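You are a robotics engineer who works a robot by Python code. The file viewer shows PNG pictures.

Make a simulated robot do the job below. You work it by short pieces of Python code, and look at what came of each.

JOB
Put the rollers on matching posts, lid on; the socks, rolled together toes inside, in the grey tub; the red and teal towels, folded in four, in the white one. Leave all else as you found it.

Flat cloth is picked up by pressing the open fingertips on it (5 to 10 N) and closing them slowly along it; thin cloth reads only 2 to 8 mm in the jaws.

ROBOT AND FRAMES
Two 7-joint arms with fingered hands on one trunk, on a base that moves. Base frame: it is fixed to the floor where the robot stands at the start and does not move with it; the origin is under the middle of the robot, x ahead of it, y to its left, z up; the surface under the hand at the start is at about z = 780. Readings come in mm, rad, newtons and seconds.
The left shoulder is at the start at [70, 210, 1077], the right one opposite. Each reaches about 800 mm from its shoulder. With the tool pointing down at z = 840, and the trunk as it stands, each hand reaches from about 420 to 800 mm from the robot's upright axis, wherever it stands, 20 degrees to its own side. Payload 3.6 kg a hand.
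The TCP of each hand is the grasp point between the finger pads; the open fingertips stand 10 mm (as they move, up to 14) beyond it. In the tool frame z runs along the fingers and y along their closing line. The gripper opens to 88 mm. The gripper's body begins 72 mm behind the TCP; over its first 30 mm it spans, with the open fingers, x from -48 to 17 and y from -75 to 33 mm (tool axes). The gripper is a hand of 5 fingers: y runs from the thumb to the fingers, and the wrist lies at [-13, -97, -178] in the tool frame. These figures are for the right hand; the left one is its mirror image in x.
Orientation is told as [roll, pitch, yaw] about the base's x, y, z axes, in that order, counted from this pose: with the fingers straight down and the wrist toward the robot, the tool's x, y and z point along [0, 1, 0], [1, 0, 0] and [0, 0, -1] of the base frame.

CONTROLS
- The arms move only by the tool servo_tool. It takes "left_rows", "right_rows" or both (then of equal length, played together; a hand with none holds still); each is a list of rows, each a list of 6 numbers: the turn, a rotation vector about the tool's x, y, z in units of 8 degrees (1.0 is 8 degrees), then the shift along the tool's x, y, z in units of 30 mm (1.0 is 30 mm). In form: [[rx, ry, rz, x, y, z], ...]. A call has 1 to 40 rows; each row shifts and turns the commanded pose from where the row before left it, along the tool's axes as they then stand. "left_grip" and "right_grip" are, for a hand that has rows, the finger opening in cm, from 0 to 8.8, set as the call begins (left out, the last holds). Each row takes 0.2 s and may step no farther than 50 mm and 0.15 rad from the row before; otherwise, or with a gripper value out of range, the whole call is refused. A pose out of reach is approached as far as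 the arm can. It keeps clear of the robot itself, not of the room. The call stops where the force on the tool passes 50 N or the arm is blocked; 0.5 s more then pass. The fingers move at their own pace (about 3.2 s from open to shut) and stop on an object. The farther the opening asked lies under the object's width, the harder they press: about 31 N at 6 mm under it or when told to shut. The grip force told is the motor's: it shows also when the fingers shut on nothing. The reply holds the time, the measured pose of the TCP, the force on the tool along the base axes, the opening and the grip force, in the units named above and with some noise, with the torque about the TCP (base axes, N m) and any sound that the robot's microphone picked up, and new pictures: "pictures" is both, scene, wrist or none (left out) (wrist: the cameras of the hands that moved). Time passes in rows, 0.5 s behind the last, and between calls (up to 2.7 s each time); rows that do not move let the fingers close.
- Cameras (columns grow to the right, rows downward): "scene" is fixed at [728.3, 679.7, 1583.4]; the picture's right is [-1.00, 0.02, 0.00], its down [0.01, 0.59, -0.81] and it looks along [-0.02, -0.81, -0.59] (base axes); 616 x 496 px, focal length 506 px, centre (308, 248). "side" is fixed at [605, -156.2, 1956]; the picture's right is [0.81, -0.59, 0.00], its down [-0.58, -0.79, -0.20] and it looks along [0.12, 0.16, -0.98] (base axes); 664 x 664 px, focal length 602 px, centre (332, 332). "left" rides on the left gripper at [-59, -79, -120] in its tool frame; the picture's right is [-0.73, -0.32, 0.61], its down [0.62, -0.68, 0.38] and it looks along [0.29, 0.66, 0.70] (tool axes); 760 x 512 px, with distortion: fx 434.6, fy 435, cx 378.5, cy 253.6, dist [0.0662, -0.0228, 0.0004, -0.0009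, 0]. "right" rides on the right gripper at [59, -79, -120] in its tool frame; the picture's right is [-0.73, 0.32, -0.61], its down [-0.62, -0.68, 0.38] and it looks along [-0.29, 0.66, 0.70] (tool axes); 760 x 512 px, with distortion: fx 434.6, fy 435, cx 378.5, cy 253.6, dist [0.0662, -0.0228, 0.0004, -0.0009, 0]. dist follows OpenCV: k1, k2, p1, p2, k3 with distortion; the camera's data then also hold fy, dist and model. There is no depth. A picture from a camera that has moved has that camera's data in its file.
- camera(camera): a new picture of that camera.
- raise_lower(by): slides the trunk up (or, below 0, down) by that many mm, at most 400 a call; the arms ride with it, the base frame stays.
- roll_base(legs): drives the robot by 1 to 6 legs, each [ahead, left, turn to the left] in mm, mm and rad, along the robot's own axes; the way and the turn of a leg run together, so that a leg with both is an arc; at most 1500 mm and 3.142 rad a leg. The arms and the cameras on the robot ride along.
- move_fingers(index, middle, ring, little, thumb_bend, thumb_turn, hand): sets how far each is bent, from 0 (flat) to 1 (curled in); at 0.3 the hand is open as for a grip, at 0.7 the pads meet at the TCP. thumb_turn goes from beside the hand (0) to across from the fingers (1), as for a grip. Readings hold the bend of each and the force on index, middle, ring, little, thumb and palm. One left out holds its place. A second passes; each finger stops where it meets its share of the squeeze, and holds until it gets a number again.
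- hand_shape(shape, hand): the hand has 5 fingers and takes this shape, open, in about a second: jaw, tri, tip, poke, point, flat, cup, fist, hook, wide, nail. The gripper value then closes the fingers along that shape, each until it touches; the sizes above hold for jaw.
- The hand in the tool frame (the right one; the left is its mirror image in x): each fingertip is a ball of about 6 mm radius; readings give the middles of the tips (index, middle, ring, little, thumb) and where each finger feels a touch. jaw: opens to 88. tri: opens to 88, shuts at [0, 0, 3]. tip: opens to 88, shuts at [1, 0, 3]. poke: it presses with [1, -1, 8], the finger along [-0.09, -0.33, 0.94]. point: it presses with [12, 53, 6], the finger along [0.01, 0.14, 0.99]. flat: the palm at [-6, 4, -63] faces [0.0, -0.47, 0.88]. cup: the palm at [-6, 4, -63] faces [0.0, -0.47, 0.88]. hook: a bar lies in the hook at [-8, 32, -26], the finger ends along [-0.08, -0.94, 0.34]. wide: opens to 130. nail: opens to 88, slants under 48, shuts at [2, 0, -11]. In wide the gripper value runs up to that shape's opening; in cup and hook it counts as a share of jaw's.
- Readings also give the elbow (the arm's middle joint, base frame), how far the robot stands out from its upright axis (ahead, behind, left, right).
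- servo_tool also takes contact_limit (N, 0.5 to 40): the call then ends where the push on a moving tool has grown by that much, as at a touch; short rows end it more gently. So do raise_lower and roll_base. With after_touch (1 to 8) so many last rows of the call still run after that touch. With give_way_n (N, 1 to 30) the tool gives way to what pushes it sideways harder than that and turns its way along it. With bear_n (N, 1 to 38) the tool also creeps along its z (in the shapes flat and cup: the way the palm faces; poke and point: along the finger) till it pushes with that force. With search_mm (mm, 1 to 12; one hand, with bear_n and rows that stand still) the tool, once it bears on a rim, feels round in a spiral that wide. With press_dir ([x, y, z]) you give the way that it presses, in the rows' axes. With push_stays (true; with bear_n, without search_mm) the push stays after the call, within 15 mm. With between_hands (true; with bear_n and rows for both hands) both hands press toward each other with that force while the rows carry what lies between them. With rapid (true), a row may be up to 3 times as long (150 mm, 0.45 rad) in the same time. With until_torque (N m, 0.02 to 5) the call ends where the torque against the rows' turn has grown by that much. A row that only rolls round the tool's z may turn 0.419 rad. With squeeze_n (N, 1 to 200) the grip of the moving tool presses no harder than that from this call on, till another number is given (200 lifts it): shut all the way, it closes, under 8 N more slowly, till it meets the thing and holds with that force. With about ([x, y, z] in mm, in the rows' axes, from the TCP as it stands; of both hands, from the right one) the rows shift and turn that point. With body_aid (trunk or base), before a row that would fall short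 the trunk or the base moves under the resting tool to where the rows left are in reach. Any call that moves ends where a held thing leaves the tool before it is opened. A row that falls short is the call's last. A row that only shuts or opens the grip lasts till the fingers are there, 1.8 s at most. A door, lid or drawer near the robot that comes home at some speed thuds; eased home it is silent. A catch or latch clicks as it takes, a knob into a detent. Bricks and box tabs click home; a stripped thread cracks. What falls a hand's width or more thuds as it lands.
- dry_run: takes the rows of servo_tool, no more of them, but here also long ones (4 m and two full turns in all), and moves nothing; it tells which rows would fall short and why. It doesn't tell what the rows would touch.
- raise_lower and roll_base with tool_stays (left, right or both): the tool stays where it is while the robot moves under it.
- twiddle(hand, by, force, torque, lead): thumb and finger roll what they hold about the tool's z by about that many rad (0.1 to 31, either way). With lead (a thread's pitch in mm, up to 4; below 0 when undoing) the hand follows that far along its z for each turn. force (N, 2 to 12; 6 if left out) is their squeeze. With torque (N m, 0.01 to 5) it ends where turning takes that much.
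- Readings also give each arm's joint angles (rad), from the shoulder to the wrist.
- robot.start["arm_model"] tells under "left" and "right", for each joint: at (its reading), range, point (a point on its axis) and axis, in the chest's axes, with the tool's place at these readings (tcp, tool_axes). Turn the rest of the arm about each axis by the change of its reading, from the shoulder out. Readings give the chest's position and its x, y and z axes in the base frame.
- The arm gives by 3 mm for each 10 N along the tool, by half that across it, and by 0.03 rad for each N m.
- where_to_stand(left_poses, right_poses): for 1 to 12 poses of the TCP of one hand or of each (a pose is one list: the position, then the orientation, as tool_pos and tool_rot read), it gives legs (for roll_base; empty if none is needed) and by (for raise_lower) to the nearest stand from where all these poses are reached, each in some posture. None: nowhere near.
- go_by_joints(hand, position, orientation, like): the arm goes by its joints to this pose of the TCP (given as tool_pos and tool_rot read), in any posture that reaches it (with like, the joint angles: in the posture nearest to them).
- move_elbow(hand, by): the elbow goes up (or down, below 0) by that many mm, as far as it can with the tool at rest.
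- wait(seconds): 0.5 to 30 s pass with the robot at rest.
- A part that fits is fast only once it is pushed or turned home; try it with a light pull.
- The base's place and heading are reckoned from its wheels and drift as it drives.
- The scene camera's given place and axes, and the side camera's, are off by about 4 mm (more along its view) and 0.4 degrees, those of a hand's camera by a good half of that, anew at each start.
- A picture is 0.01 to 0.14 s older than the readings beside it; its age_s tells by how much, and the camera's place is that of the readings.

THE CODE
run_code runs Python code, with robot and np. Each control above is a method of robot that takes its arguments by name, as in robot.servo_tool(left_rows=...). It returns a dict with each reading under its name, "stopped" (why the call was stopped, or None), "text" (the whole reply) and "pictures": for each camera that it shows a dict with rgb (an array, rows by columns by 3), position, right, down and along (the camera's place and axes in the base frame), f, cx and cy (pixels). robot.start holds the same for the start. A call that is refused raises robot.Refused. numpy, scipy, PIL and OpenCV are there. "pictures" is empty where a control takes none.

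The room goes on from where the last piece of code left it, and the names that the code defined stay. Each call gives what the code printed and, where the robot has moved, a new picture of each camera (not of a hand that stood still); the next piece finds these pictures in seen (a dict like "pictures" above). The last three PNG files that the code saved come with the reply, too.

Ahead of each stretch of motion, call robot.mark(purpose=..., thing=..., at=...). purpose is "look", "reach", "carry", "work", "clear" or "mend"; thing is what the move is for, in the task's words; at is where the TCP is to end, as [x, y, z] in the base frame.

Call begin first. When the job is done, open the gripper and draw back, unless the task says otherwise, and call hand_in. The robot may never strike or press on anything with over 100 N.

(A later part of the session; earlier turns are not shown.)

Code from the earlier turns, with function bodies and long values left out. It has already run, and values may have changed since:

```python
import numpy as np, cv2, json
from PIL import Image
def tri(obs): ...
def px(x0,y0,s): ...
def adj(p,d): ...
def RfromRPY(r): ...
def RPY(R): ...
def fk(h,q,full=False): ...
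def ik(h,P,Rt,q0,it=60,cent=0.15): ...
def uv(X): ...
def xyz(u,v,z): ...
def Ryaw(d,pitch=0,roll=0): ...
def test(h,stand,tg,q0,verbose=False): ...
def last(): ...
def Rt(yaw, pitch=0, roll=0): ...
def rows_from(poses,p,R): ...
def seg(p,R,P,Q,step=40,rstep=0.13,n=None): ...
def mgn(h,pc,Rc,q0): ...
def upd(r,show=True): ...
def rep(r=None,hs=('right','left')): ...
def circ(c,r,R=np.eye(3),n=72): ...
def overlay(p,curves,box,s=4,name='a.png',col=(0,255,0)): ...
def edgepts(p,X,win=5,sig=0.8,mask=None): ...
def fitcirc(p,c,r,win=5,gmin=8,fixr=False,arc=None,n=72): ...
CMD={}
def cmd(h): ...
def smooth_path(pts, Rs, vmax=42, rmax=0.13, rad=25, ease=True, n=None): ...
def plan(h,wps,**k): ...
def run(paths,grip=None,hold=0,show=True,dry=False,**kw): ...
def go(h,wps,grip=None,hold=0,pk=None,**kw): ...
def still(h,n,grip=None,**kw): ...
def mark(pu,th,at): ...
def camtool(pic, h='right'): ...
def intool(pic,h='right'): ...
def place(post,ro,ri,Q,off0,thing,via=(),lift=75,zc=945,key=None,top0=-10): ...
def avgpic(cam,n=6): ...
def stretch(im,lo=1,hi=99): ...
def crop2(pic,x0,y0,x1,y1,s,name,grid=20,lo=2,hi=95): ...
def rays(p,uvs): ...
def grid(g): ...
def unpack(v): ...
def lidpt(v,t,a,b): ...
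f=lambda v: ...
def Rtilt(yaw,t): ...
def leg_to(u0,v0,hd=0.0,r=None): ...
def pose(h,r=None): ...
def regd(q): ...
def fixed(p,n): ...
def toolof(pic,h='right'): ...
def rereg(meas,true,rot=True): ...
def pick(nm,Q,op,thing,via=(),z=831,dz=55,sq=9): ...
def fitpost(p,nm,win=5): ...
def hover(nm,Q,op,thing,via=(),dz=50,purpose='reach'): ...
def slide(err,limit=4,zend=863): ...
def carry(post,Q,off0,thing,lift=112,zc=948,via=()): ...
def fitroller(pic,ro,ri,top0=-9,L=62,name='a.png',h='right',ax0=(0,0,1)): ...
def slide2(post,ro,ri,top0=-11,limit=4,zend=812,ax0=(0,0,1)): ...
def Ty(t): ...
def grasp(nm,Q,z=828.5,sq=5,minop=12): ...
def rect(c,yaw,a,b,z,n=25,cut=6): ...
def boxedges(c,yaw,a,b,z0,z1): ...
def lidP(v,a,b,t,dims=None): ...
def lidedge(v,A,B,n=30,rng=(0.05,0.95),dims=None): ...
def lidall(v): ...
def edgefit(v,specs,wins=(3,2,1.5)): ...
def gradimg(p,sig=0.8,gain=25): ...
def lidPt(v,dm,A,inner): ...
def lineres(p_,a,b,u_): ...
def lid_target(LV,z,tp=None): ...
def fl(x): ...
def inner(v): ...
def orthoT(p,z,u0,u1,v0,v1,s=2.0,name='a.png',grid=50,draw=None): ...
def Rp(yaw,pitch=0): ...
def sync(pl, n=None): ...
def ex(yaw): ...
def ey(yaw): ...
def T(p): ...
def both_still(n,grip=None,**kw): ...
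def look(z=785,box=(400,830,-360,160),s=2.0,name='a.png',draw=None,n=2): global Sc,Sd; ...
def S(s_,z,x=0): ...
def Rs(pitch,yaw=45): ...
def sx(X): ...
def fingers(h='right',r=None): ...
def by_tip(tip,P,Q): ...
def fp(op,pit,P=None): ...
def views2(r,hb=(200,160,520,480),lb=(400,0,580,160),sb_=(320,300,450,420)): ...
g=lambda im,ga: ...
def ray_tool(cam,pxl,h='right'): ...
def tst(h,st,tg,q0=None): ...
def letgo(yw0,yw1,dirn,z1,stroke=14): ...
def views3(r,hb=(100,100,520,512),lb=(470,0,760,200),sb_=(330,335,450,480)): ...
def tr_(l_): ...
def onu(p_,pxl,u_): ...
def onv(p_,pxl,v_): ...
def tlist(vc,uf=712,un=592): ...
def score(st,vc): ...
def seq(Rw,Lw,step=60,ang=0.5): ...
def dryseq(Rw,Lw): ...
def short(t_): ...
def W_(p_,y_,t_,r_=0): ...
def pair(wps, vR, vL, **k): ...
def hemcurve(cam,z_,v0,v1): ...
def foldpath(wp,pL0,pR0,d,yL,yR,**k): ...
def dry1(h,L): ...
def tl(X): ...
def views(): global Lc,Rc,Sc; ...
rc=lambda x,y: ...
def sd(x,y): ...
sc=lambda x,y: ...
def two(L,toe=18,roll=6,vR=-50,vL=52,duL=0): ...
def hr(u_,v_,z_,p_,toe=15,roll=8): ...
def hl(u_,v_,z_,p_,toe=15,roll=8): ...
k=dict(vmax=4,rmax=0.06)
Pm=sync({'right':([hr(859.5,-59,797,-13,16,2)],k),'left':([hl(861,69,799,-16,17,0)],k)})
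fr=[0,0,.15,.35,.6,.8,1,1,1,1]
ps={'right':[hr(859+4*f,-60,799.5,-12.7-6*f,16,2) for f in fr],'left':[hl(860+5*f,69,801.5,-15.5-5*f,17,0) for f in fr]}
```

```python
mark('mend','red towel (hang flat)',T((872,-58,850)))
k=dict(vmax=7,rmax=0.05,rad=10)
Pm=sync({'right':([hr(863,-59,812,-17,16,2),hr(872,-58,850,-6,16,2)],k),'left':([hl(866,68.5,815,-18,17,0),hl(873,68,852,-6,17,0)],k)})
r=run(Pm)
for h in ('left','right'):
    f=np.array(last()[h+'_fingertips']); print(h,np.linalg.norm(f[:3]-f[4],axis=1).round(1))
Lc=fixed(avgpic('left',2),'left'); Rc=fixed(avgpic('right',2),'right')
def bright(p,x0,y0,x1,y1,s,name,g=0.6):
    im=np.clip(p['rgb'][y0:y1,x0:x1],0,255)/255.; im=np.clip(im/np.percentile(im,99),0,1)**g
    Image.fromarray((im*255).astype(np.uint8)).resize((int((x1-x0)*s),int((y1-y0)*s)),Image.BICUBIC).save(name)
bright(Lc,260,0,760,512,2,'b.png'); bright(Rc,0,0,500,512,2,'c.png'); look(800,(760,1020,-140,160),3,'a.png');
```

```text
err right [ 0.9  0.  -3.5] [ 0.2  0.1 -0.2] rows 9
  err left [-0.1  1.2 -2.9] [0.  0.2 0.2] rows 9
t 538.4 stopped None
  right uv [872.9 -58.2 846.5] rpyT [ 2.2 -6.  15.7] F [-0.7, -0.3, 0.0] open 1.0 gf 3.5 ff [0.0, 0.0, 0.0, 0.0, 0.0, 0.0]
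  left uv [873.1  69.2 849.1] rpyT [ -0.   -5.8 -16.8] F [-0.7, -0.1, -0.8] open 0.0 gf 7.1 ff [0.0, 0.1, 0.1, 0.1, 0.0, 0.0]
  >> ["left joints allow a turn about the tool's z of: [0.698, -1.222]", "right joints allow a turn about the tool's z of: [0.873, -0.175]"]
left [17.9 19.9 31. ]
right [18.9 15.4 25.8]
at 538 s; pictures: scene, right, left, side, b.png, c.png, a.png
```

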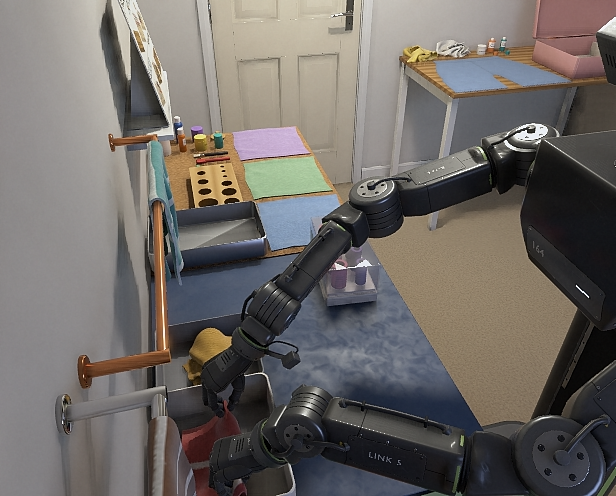

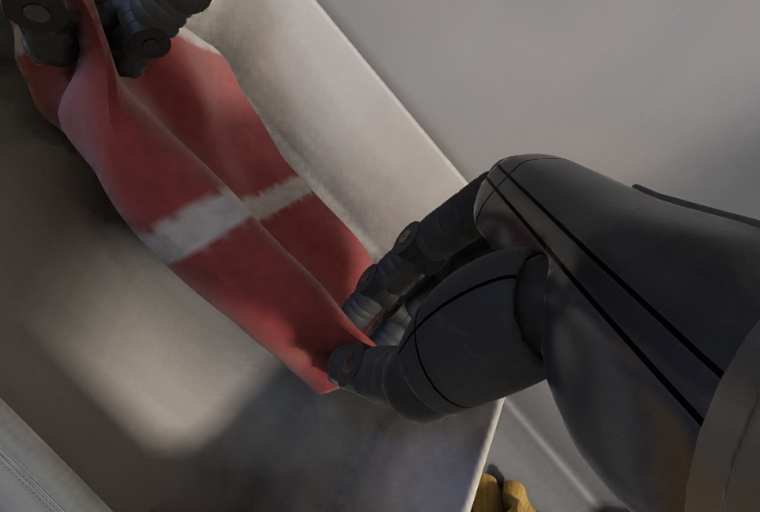

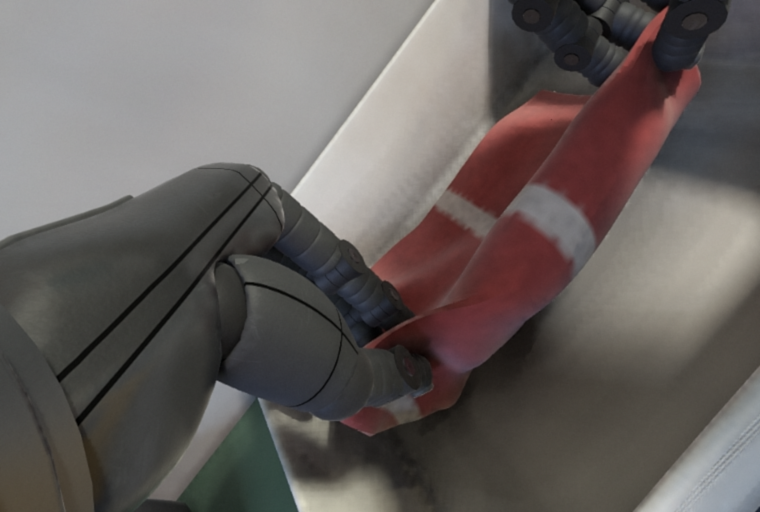

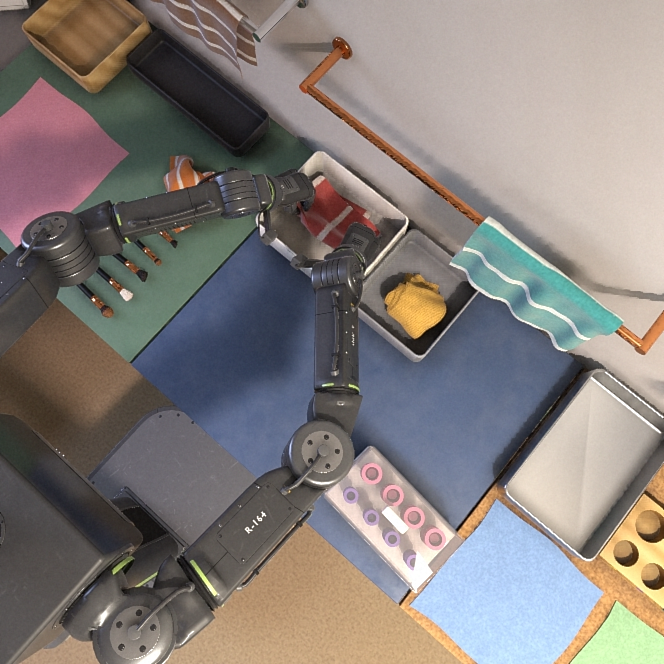

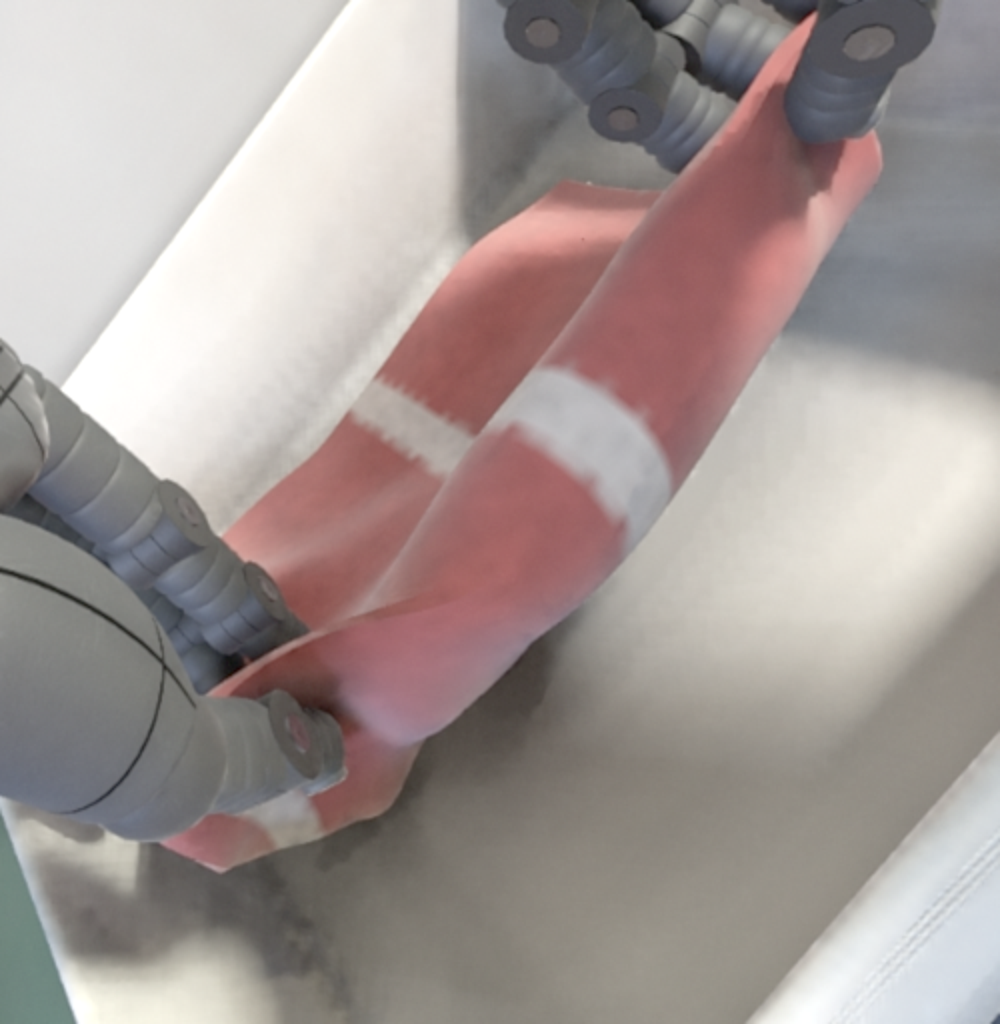

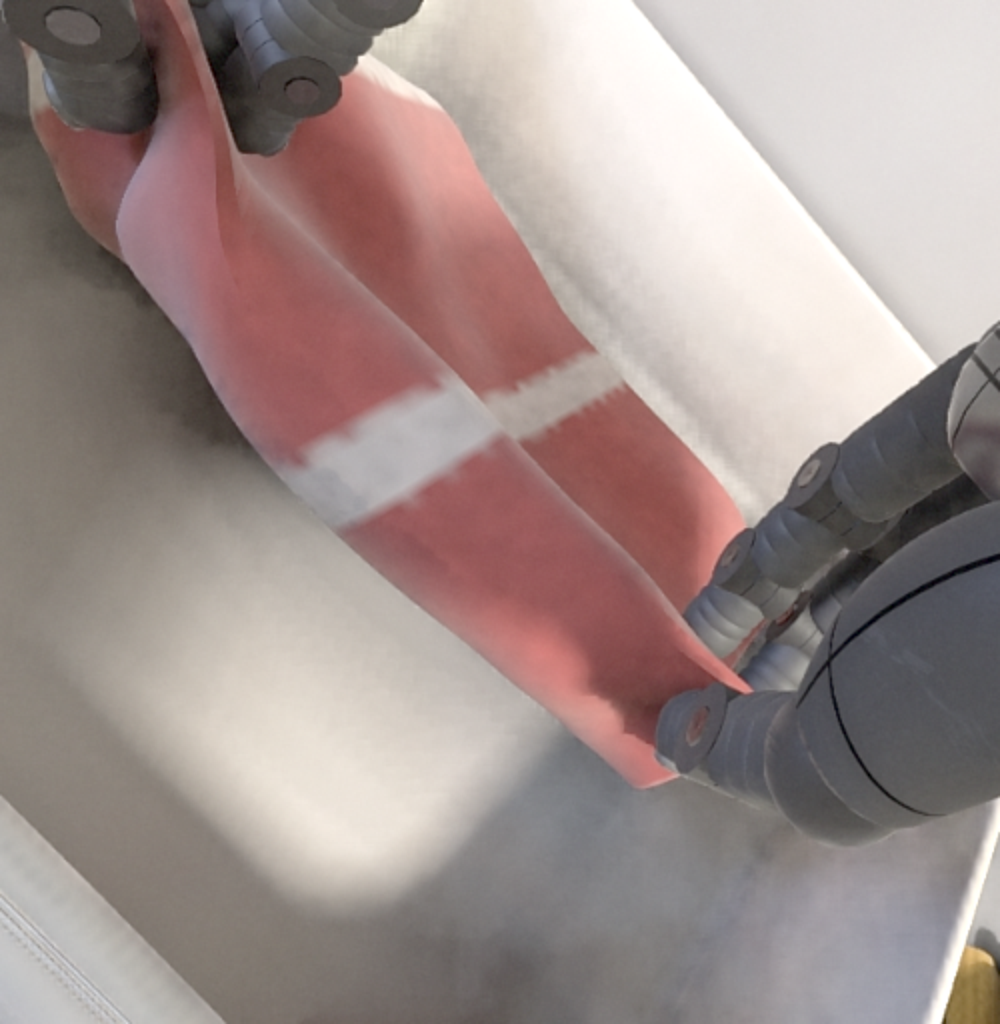

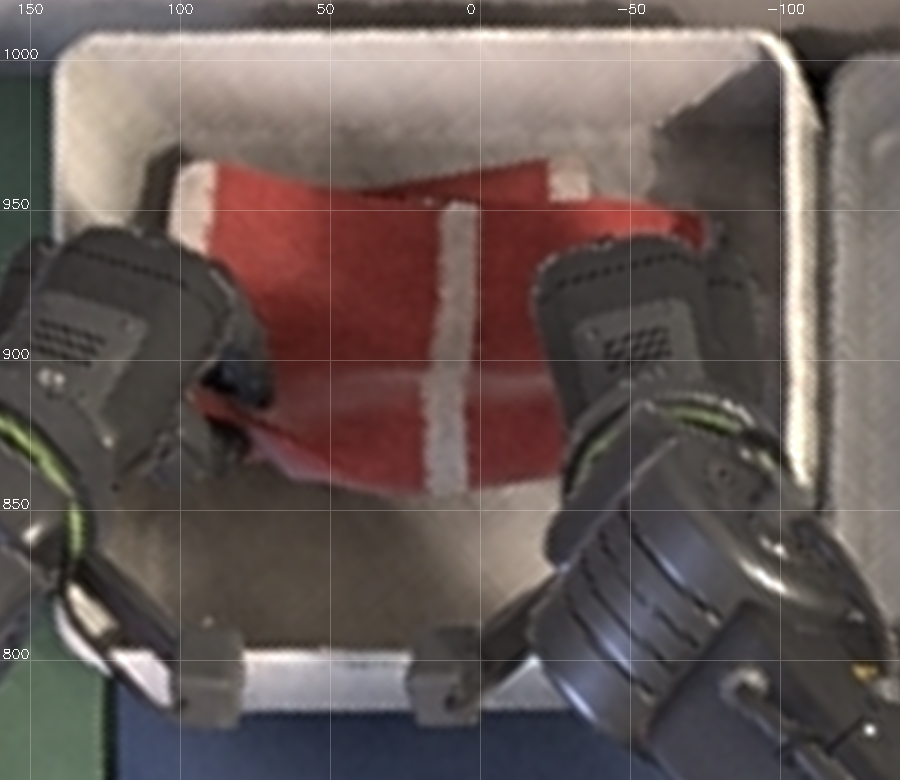

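```python
mark('mend','red towel (pinch all four layers)',T((863,-42,799)))
k=dict(vmax=10,rmax=0.06,rad=10)
r=run(sync({'right':([hr(871,-58,806,-10,16,2)],k),'left':([hl(872,68.5,809,-8,17,0)],k)}),contact_limit=5)
Pp=plan('right',[hr(868,-56,828,-6,14,2),hr(863,-42,830,-10,12,3)],vmax=9,rad=8)
print(short(run({'right':Pp+[hr(863,-42,798,-10,12,3)]},dry=True)))
r=run({'right':[cmd('right')]*4+Pp},grip=52)
Rc=fixed(avgpic('right',2),'right'); Lc=fixed(avgpic('left',2),'left')
bright(Lc,260,0,760,512,2,'b.png'); bright(Rc,0,0,500,512,2,'c.png'); look(800,(760,1020,-140,160),3,'a.png');
```

```text
err right [ 0.8  0.3 -1. ] [ 0.1  0.2 -0.1] rows 6
  err left [-0.4  0.3 -0.2] [0.  0.2 0.1] rows 6
t 541.2 stopped stopped in row 6 (left hand): the force on the tool changed by as much as was asked; the commanded pose now lies on the row's line, as far along as the tool got
  right uv [871.8 -57.9 805. ] rpyT [ 2.2 -9.9 15.8] F [-0.4, -0.8, 3.7] open 1.0 gf 5.0 ff [0.0, 0.0, 0.0, 0.1, 0.0, 0.0]
  left uv [871.6  68.8 808.8] rpyT [  0.   -7.8 -16.9] F [-1.3, -0.4, 3.3] open 0.0 gf 7.8 ff [0.0, 0.1, 0.0, 0.0, 0.0, 0.0]
  >> ["left joints allow a turn about the tool's z of: [0.349, -1.222]", "right joints allow a turn about the tool's z of: [0.873, -0.175]", "stopped in row 6 (left hand): the force on the tool changed by as much as was asked; the commanded pose now lies on the row's line, as far along as the tool got"]
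every row is in reach
  err right [ 0.2 -0.2 -0.5] [-0.1  0.4 -0.2] rows 10
t 544.6 stopped None
  right uv [863.1 -42.2 829.5] rpyT [ 3.1 -9.6 11.8] F [-0.4, -0.5, 0.1] open 52.1 gf 0.2 ff [0.0, 0.1, 0.1, 0.1, 0.0, 0.1]
  >> ["right joints allow a turn about the tool's z of: [0.873, -0.349]"]
at 545 s; pictures: scene, right, left, side, b.png, c.png, a.png
```

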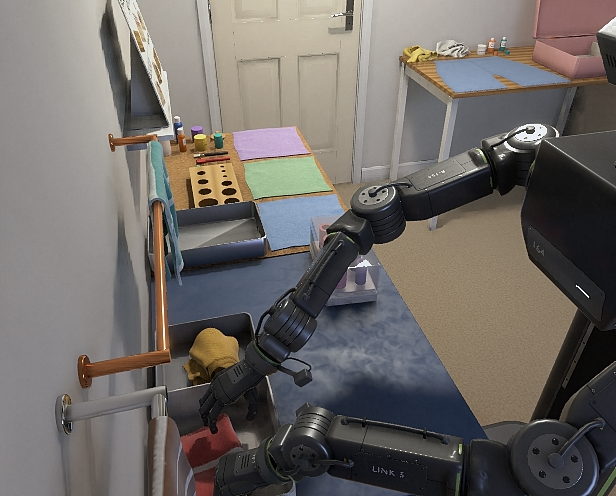

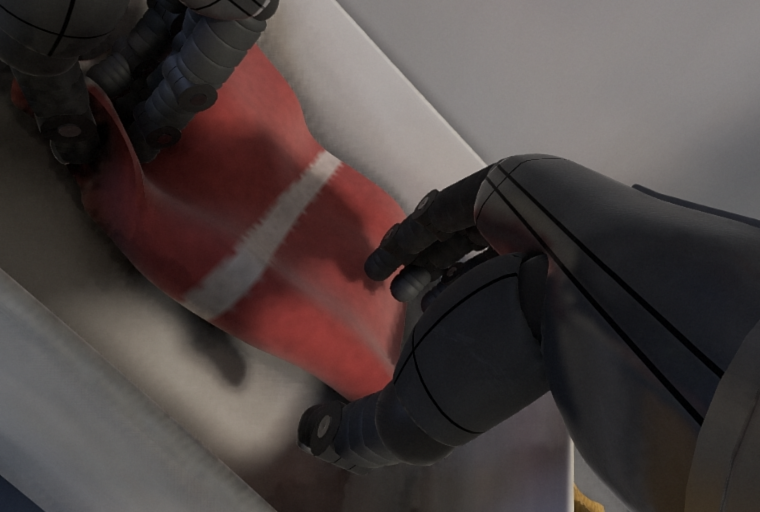

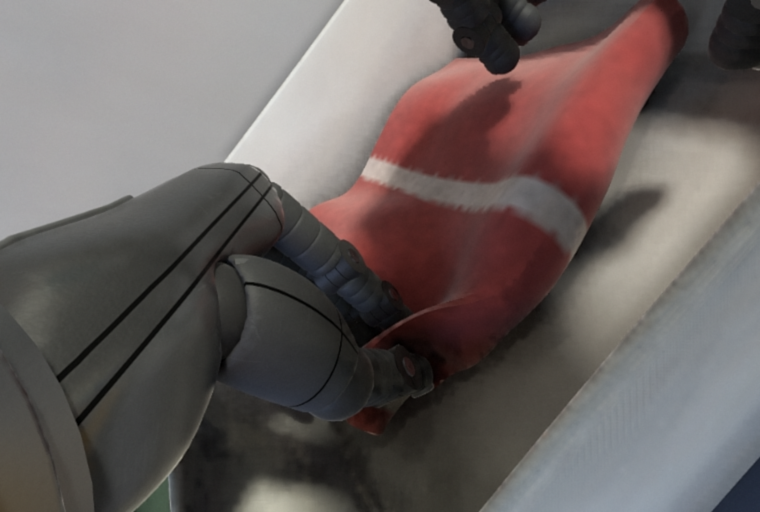

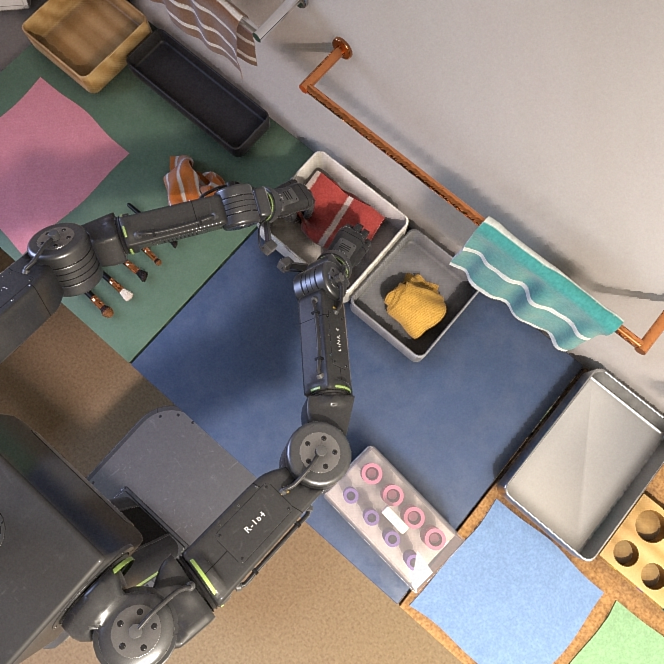

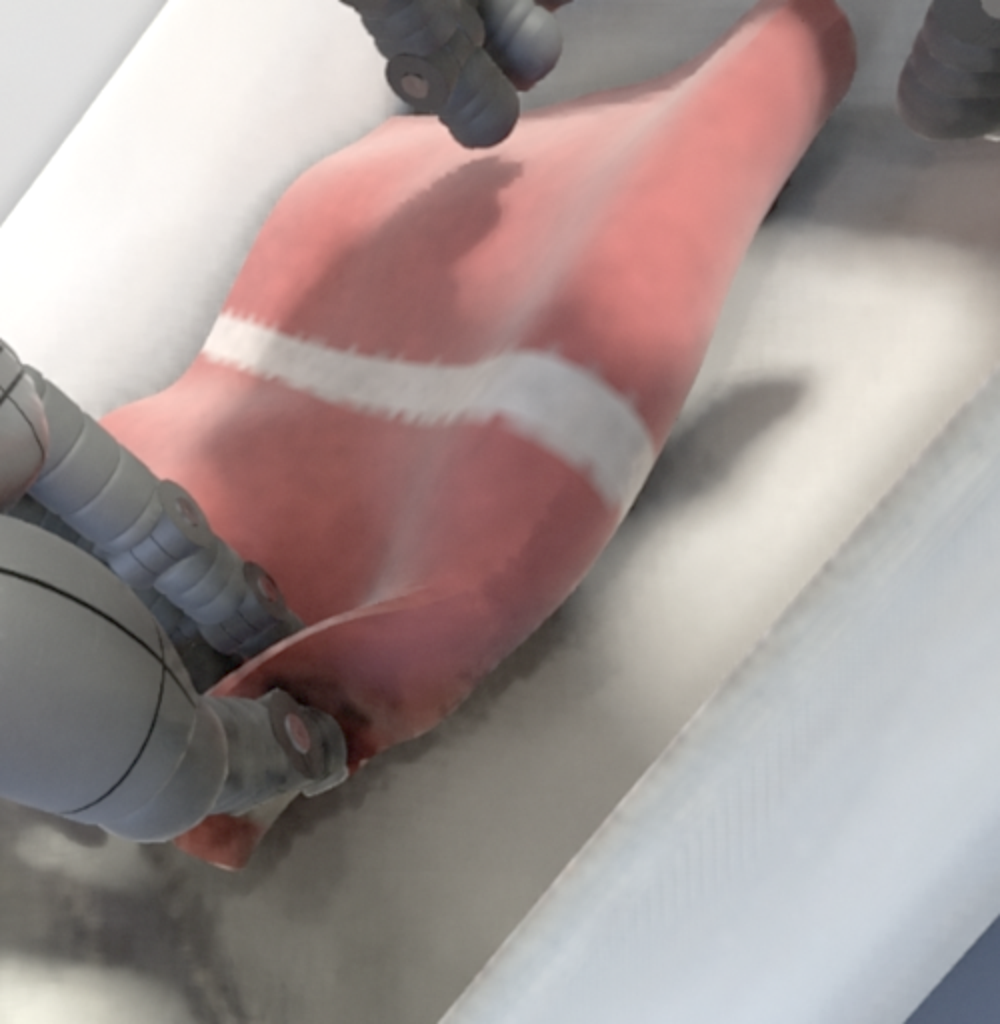

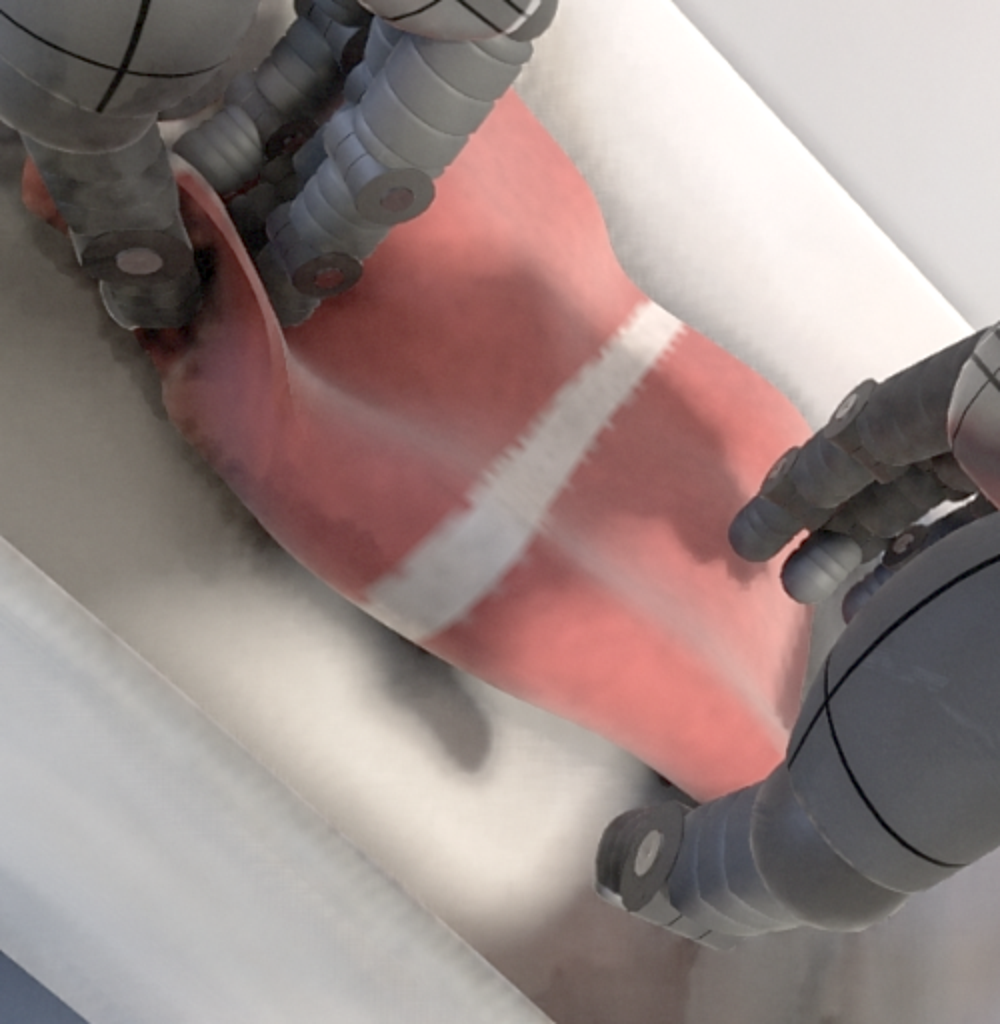

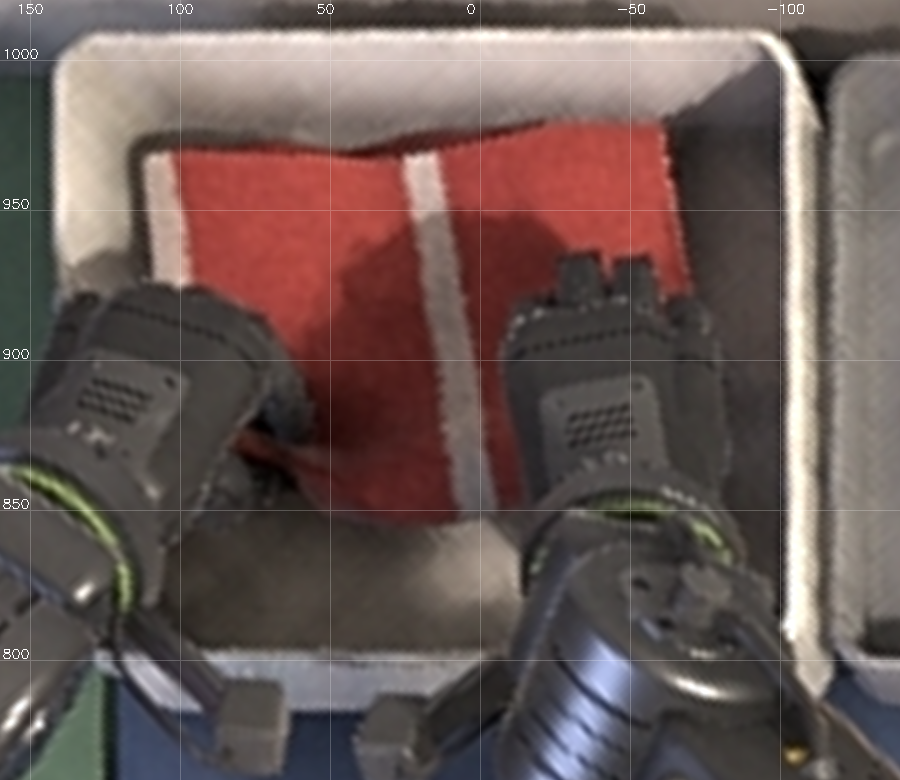

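```python
r=go('right',[hr(868,-42,812,-10,12,3)],pk=dict(vmax=10),show=False)
r=go('right',[hr(868,-42,796,-10,12,3)],pk=dict(vmax=3,ease=False),contact_limit=4)
print([uv(x).round(0).tolist() for x in fingers('right')])
Rc=fixed(avgpic('right',2),'right'); Lc=fixed(avgpic('left',2),'left')
bright(Lc,260,0,760,512,2,'b.png')
```

```text
err right [ 0.5 -0.   4.2] [-0.   0.2 -0.2] rows 6
t 547.7 stopped stopped in row 6 (right hand): the force on the tool changed by as much as was asked; the commanded pose now lies on the row's line, as far along as the tool got
  right uv [868.5 -42.1 800.2] rpyT [ 3.1 -9.8 11.8] F [-1.0, -0.5, 3.6] open 51.8 gf 0.2 ff [0.1, 0.1, 0.0, 0.0, 0.1, 0.0]
  >> ["right joints allow a turn about the tool's z of: [0.698, -0.175]", "stopped in row 6 (right hand): the force on the tool changed by as much as was asked; the commanded pose now lies on the row's line, as far along as the tool got"]
[[898.0, -30.0, 803.0], [902.0, -45.0, 802.0], [906.0, -59.0, 805.0], [907.0, -71.0, 813.0], [838.0, -49.0, 793.0]]
at 548 s; pictures: scene, right, side, b.png
```

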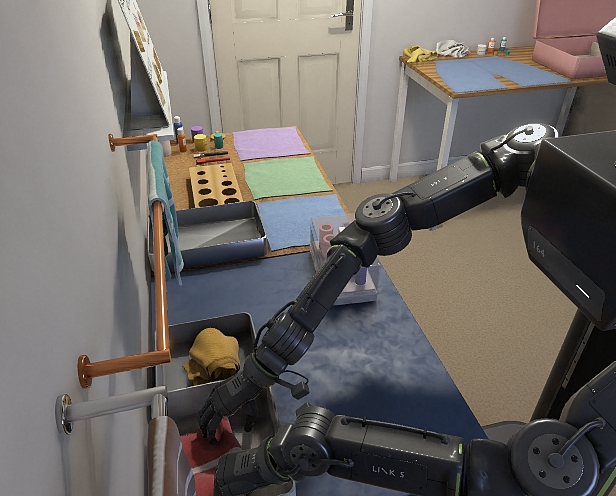

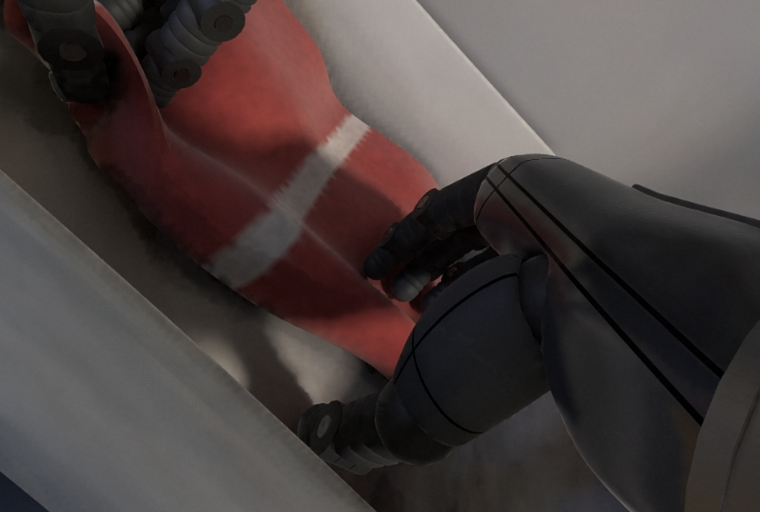

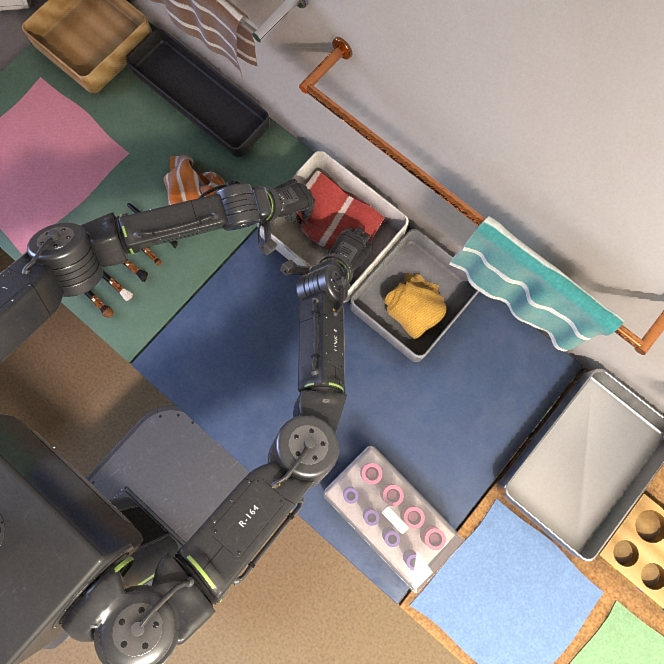

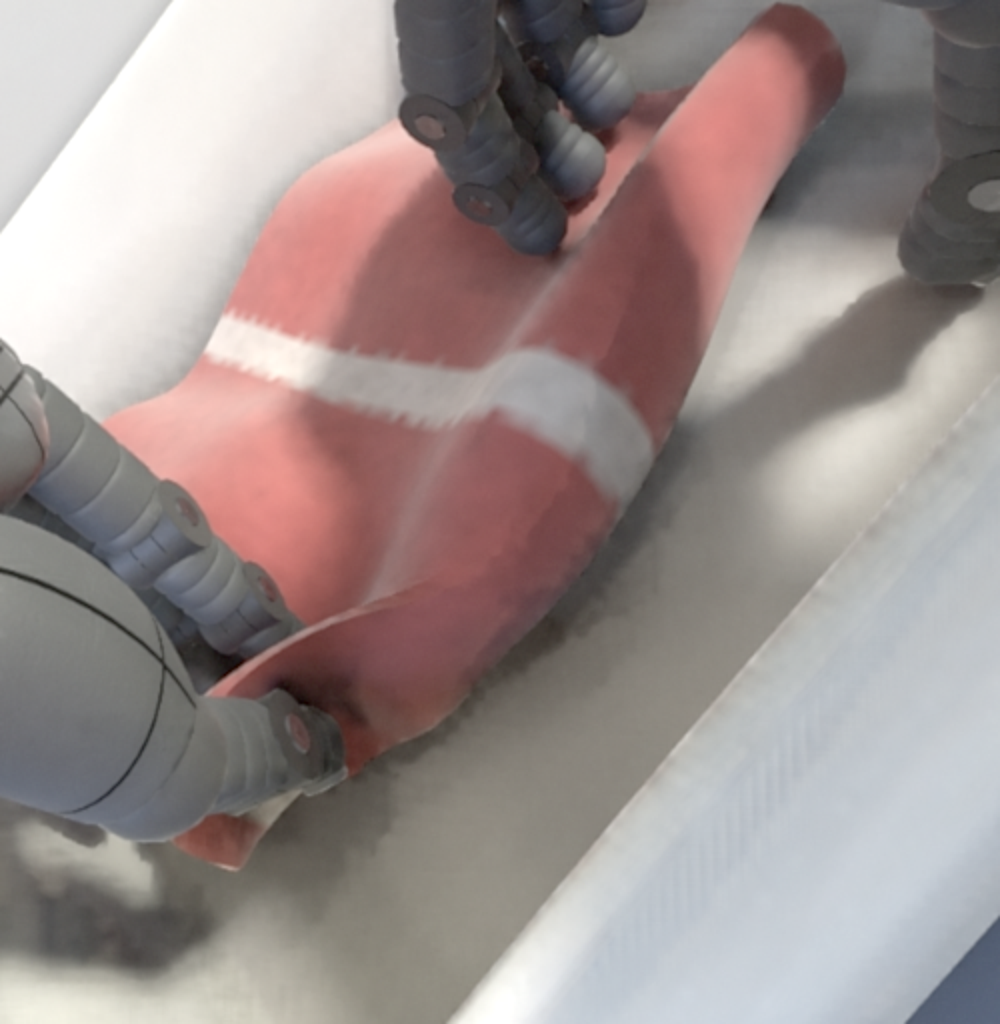

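```python
fr=[0,0.08,.18,.3,.45,.6,.75,.9,1,1,1,1]
r=run({'right':[hr(868.5+9*f,-42+1.5*f,800,-10-10*f,12,3) for f in fr]},grip=0,squeeze_n=7.5,bear_n=4)
for h in ('left','right'):
    f=np.array(last()[h+'_fingertips']); print(h,np.linalg.norm(f[:3]-f[4],axis=1).round(1),[uv(x).round(0).tolist() for x in fingers(h)])
Lc=fixed(avgpic('left',2),'left'); bright(Lc,260,0,760,512,2,'b.png')
```

```text
err right [-1.2 -0.7  3. ] [ 0.1 -0.3  0.3] rows 12
t 550.8 stopped None
  right uv [876.2 -40.9 803. ] rpyT [  2.9 -20.3  12.4] F [-0.7, -0.6, 5.1] open 3.0 gf 8.0 ff [0.0, 0.0, 0.0, 0.1, 0.0, 0.0]
  >> ["right joints allow a turn about the tool's z of: [0.873, -0.349]"]
left [17.9 19.9 31. ] [[872.0, 63.0, 807.0], [877.0, 76.0, 806.0], [883.0, 90.0, 810.0], [881.0, 104.0, 820.0], [858.0, 73.0, 804.0]]
right [23.  24.4 28.5] [[884.0, -33.0, 802.0], [888.0, -48.0, 802.0], [885.0, -64.0, 802.0], [883.0, -76.0, 811.0], [865.0, -44.0, 795.0]]
at 551 s; pictures: scene, right, side, b.png
```

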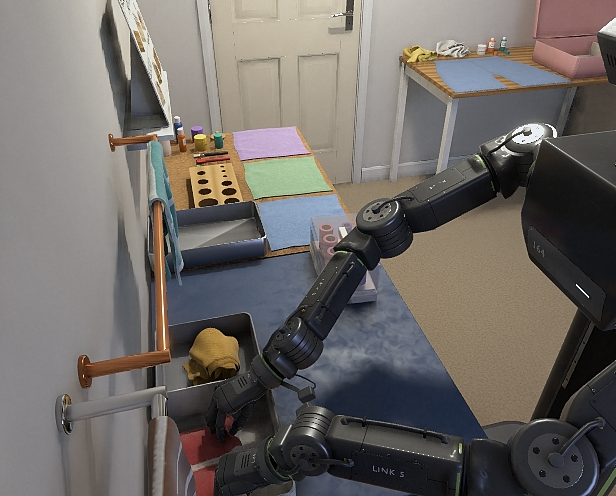

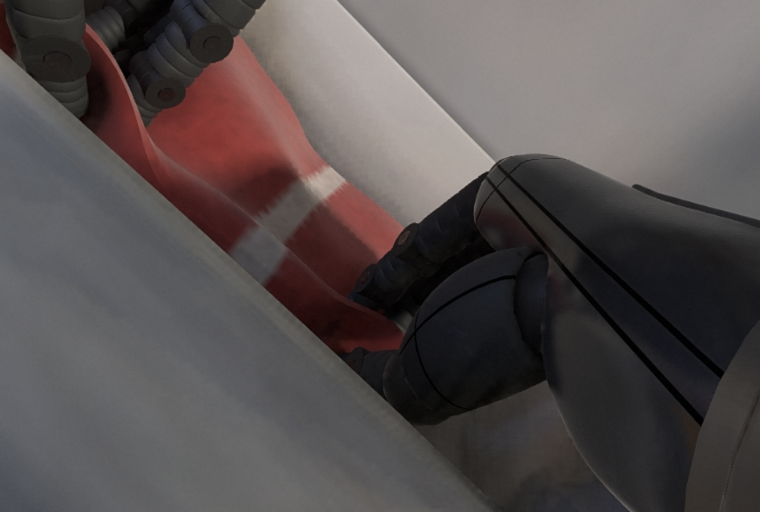

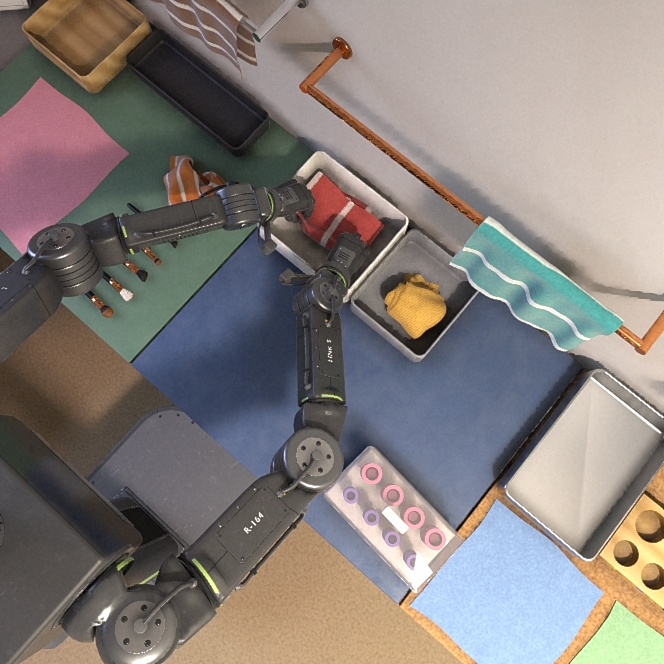

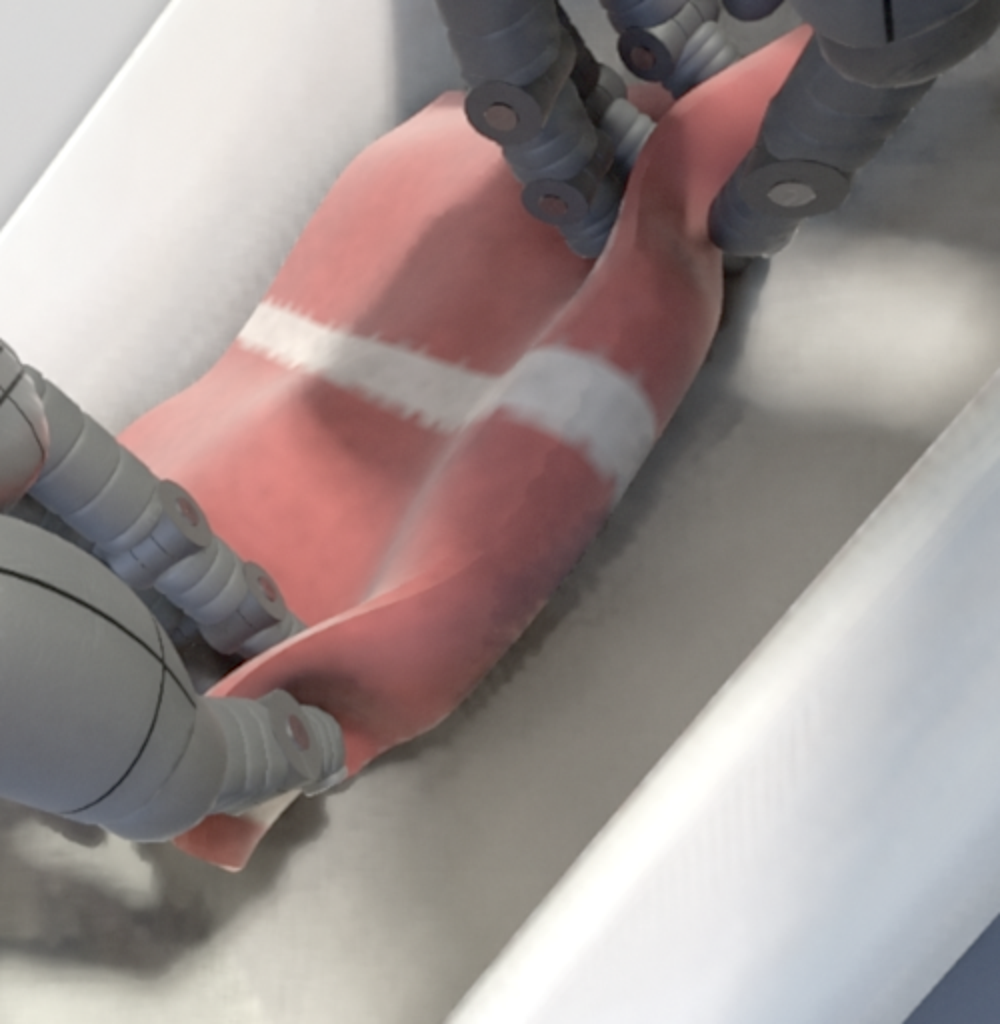

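```python
mark('mend','red towel (hang flat)',T((900,7,965)))
k=dict(vmax=13,rmax=0.06,rad=20)
Pm=sync({'right':([hr(876,-41,816,-19,12,3),hr(888,-45,885,-14,13,4),hr(900,-48,968,-12,14,5)],k),'left':([hl(872,68.5,821,-8,17,0),hl(887,65,887,-10,16,1),hl(900,62,968,-12,15,2)],k)})
print(short(run(dict(Pm),dry=True)))
r=run(Pm)
Lc=fixed(avgpic('left',2),'left'); Rc=fixed(avgpic('right',2),'right')
look(800,(760,1020,-140,160),3,'a.png');
Sc=fixed(avgpic('scene',3),'scene'); bright(Sc,130,300,360,496,5,'b.png',0.8)
for h in ('left','right'):
    f=np.array(last()[h+'_fingertips']); print(h,np.linalg.norm(f[:3]-f[4],axis=1).round(1))
```

```text
every row is in reach
  err right [ 1.2  0.  -2.4] [-0.1  0.4 -0.3] rows 15
  err left [-0.1 -0.3 -0.9] [-0.1 -0.1  0.2] rows 15
t 554.3 stopped None
  right uv [901.2 -48.2 965.6] rpyT [  5.1 -11.6  13.7] F [-0.5, 0.1, -0.4] open 2.6 gf 8.0 ff [0.1, 0.0, 0.0, 0.1, 0.0, 0.0]
  left uv [899.8  61.7 967.1] rpyT [ -2.1 -12.1 -14.7] F [-0.2, -0.6, -0.8] open 0.0 gf 7.8 ff [0.0, 0.1, 0.0, 0.0, 0.0, 0.0]
  >> ["left joints allow a turn about the tool's z of: [0.698, -1.222]", "right joints allow a turn about the tool's z of: [0.873, -0.524]"]
left [17.1 17.8 29.2]
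right [21.  22.9 28.5]
at 555 s; pictures: scene, right, left, side, a.png, b.png
```

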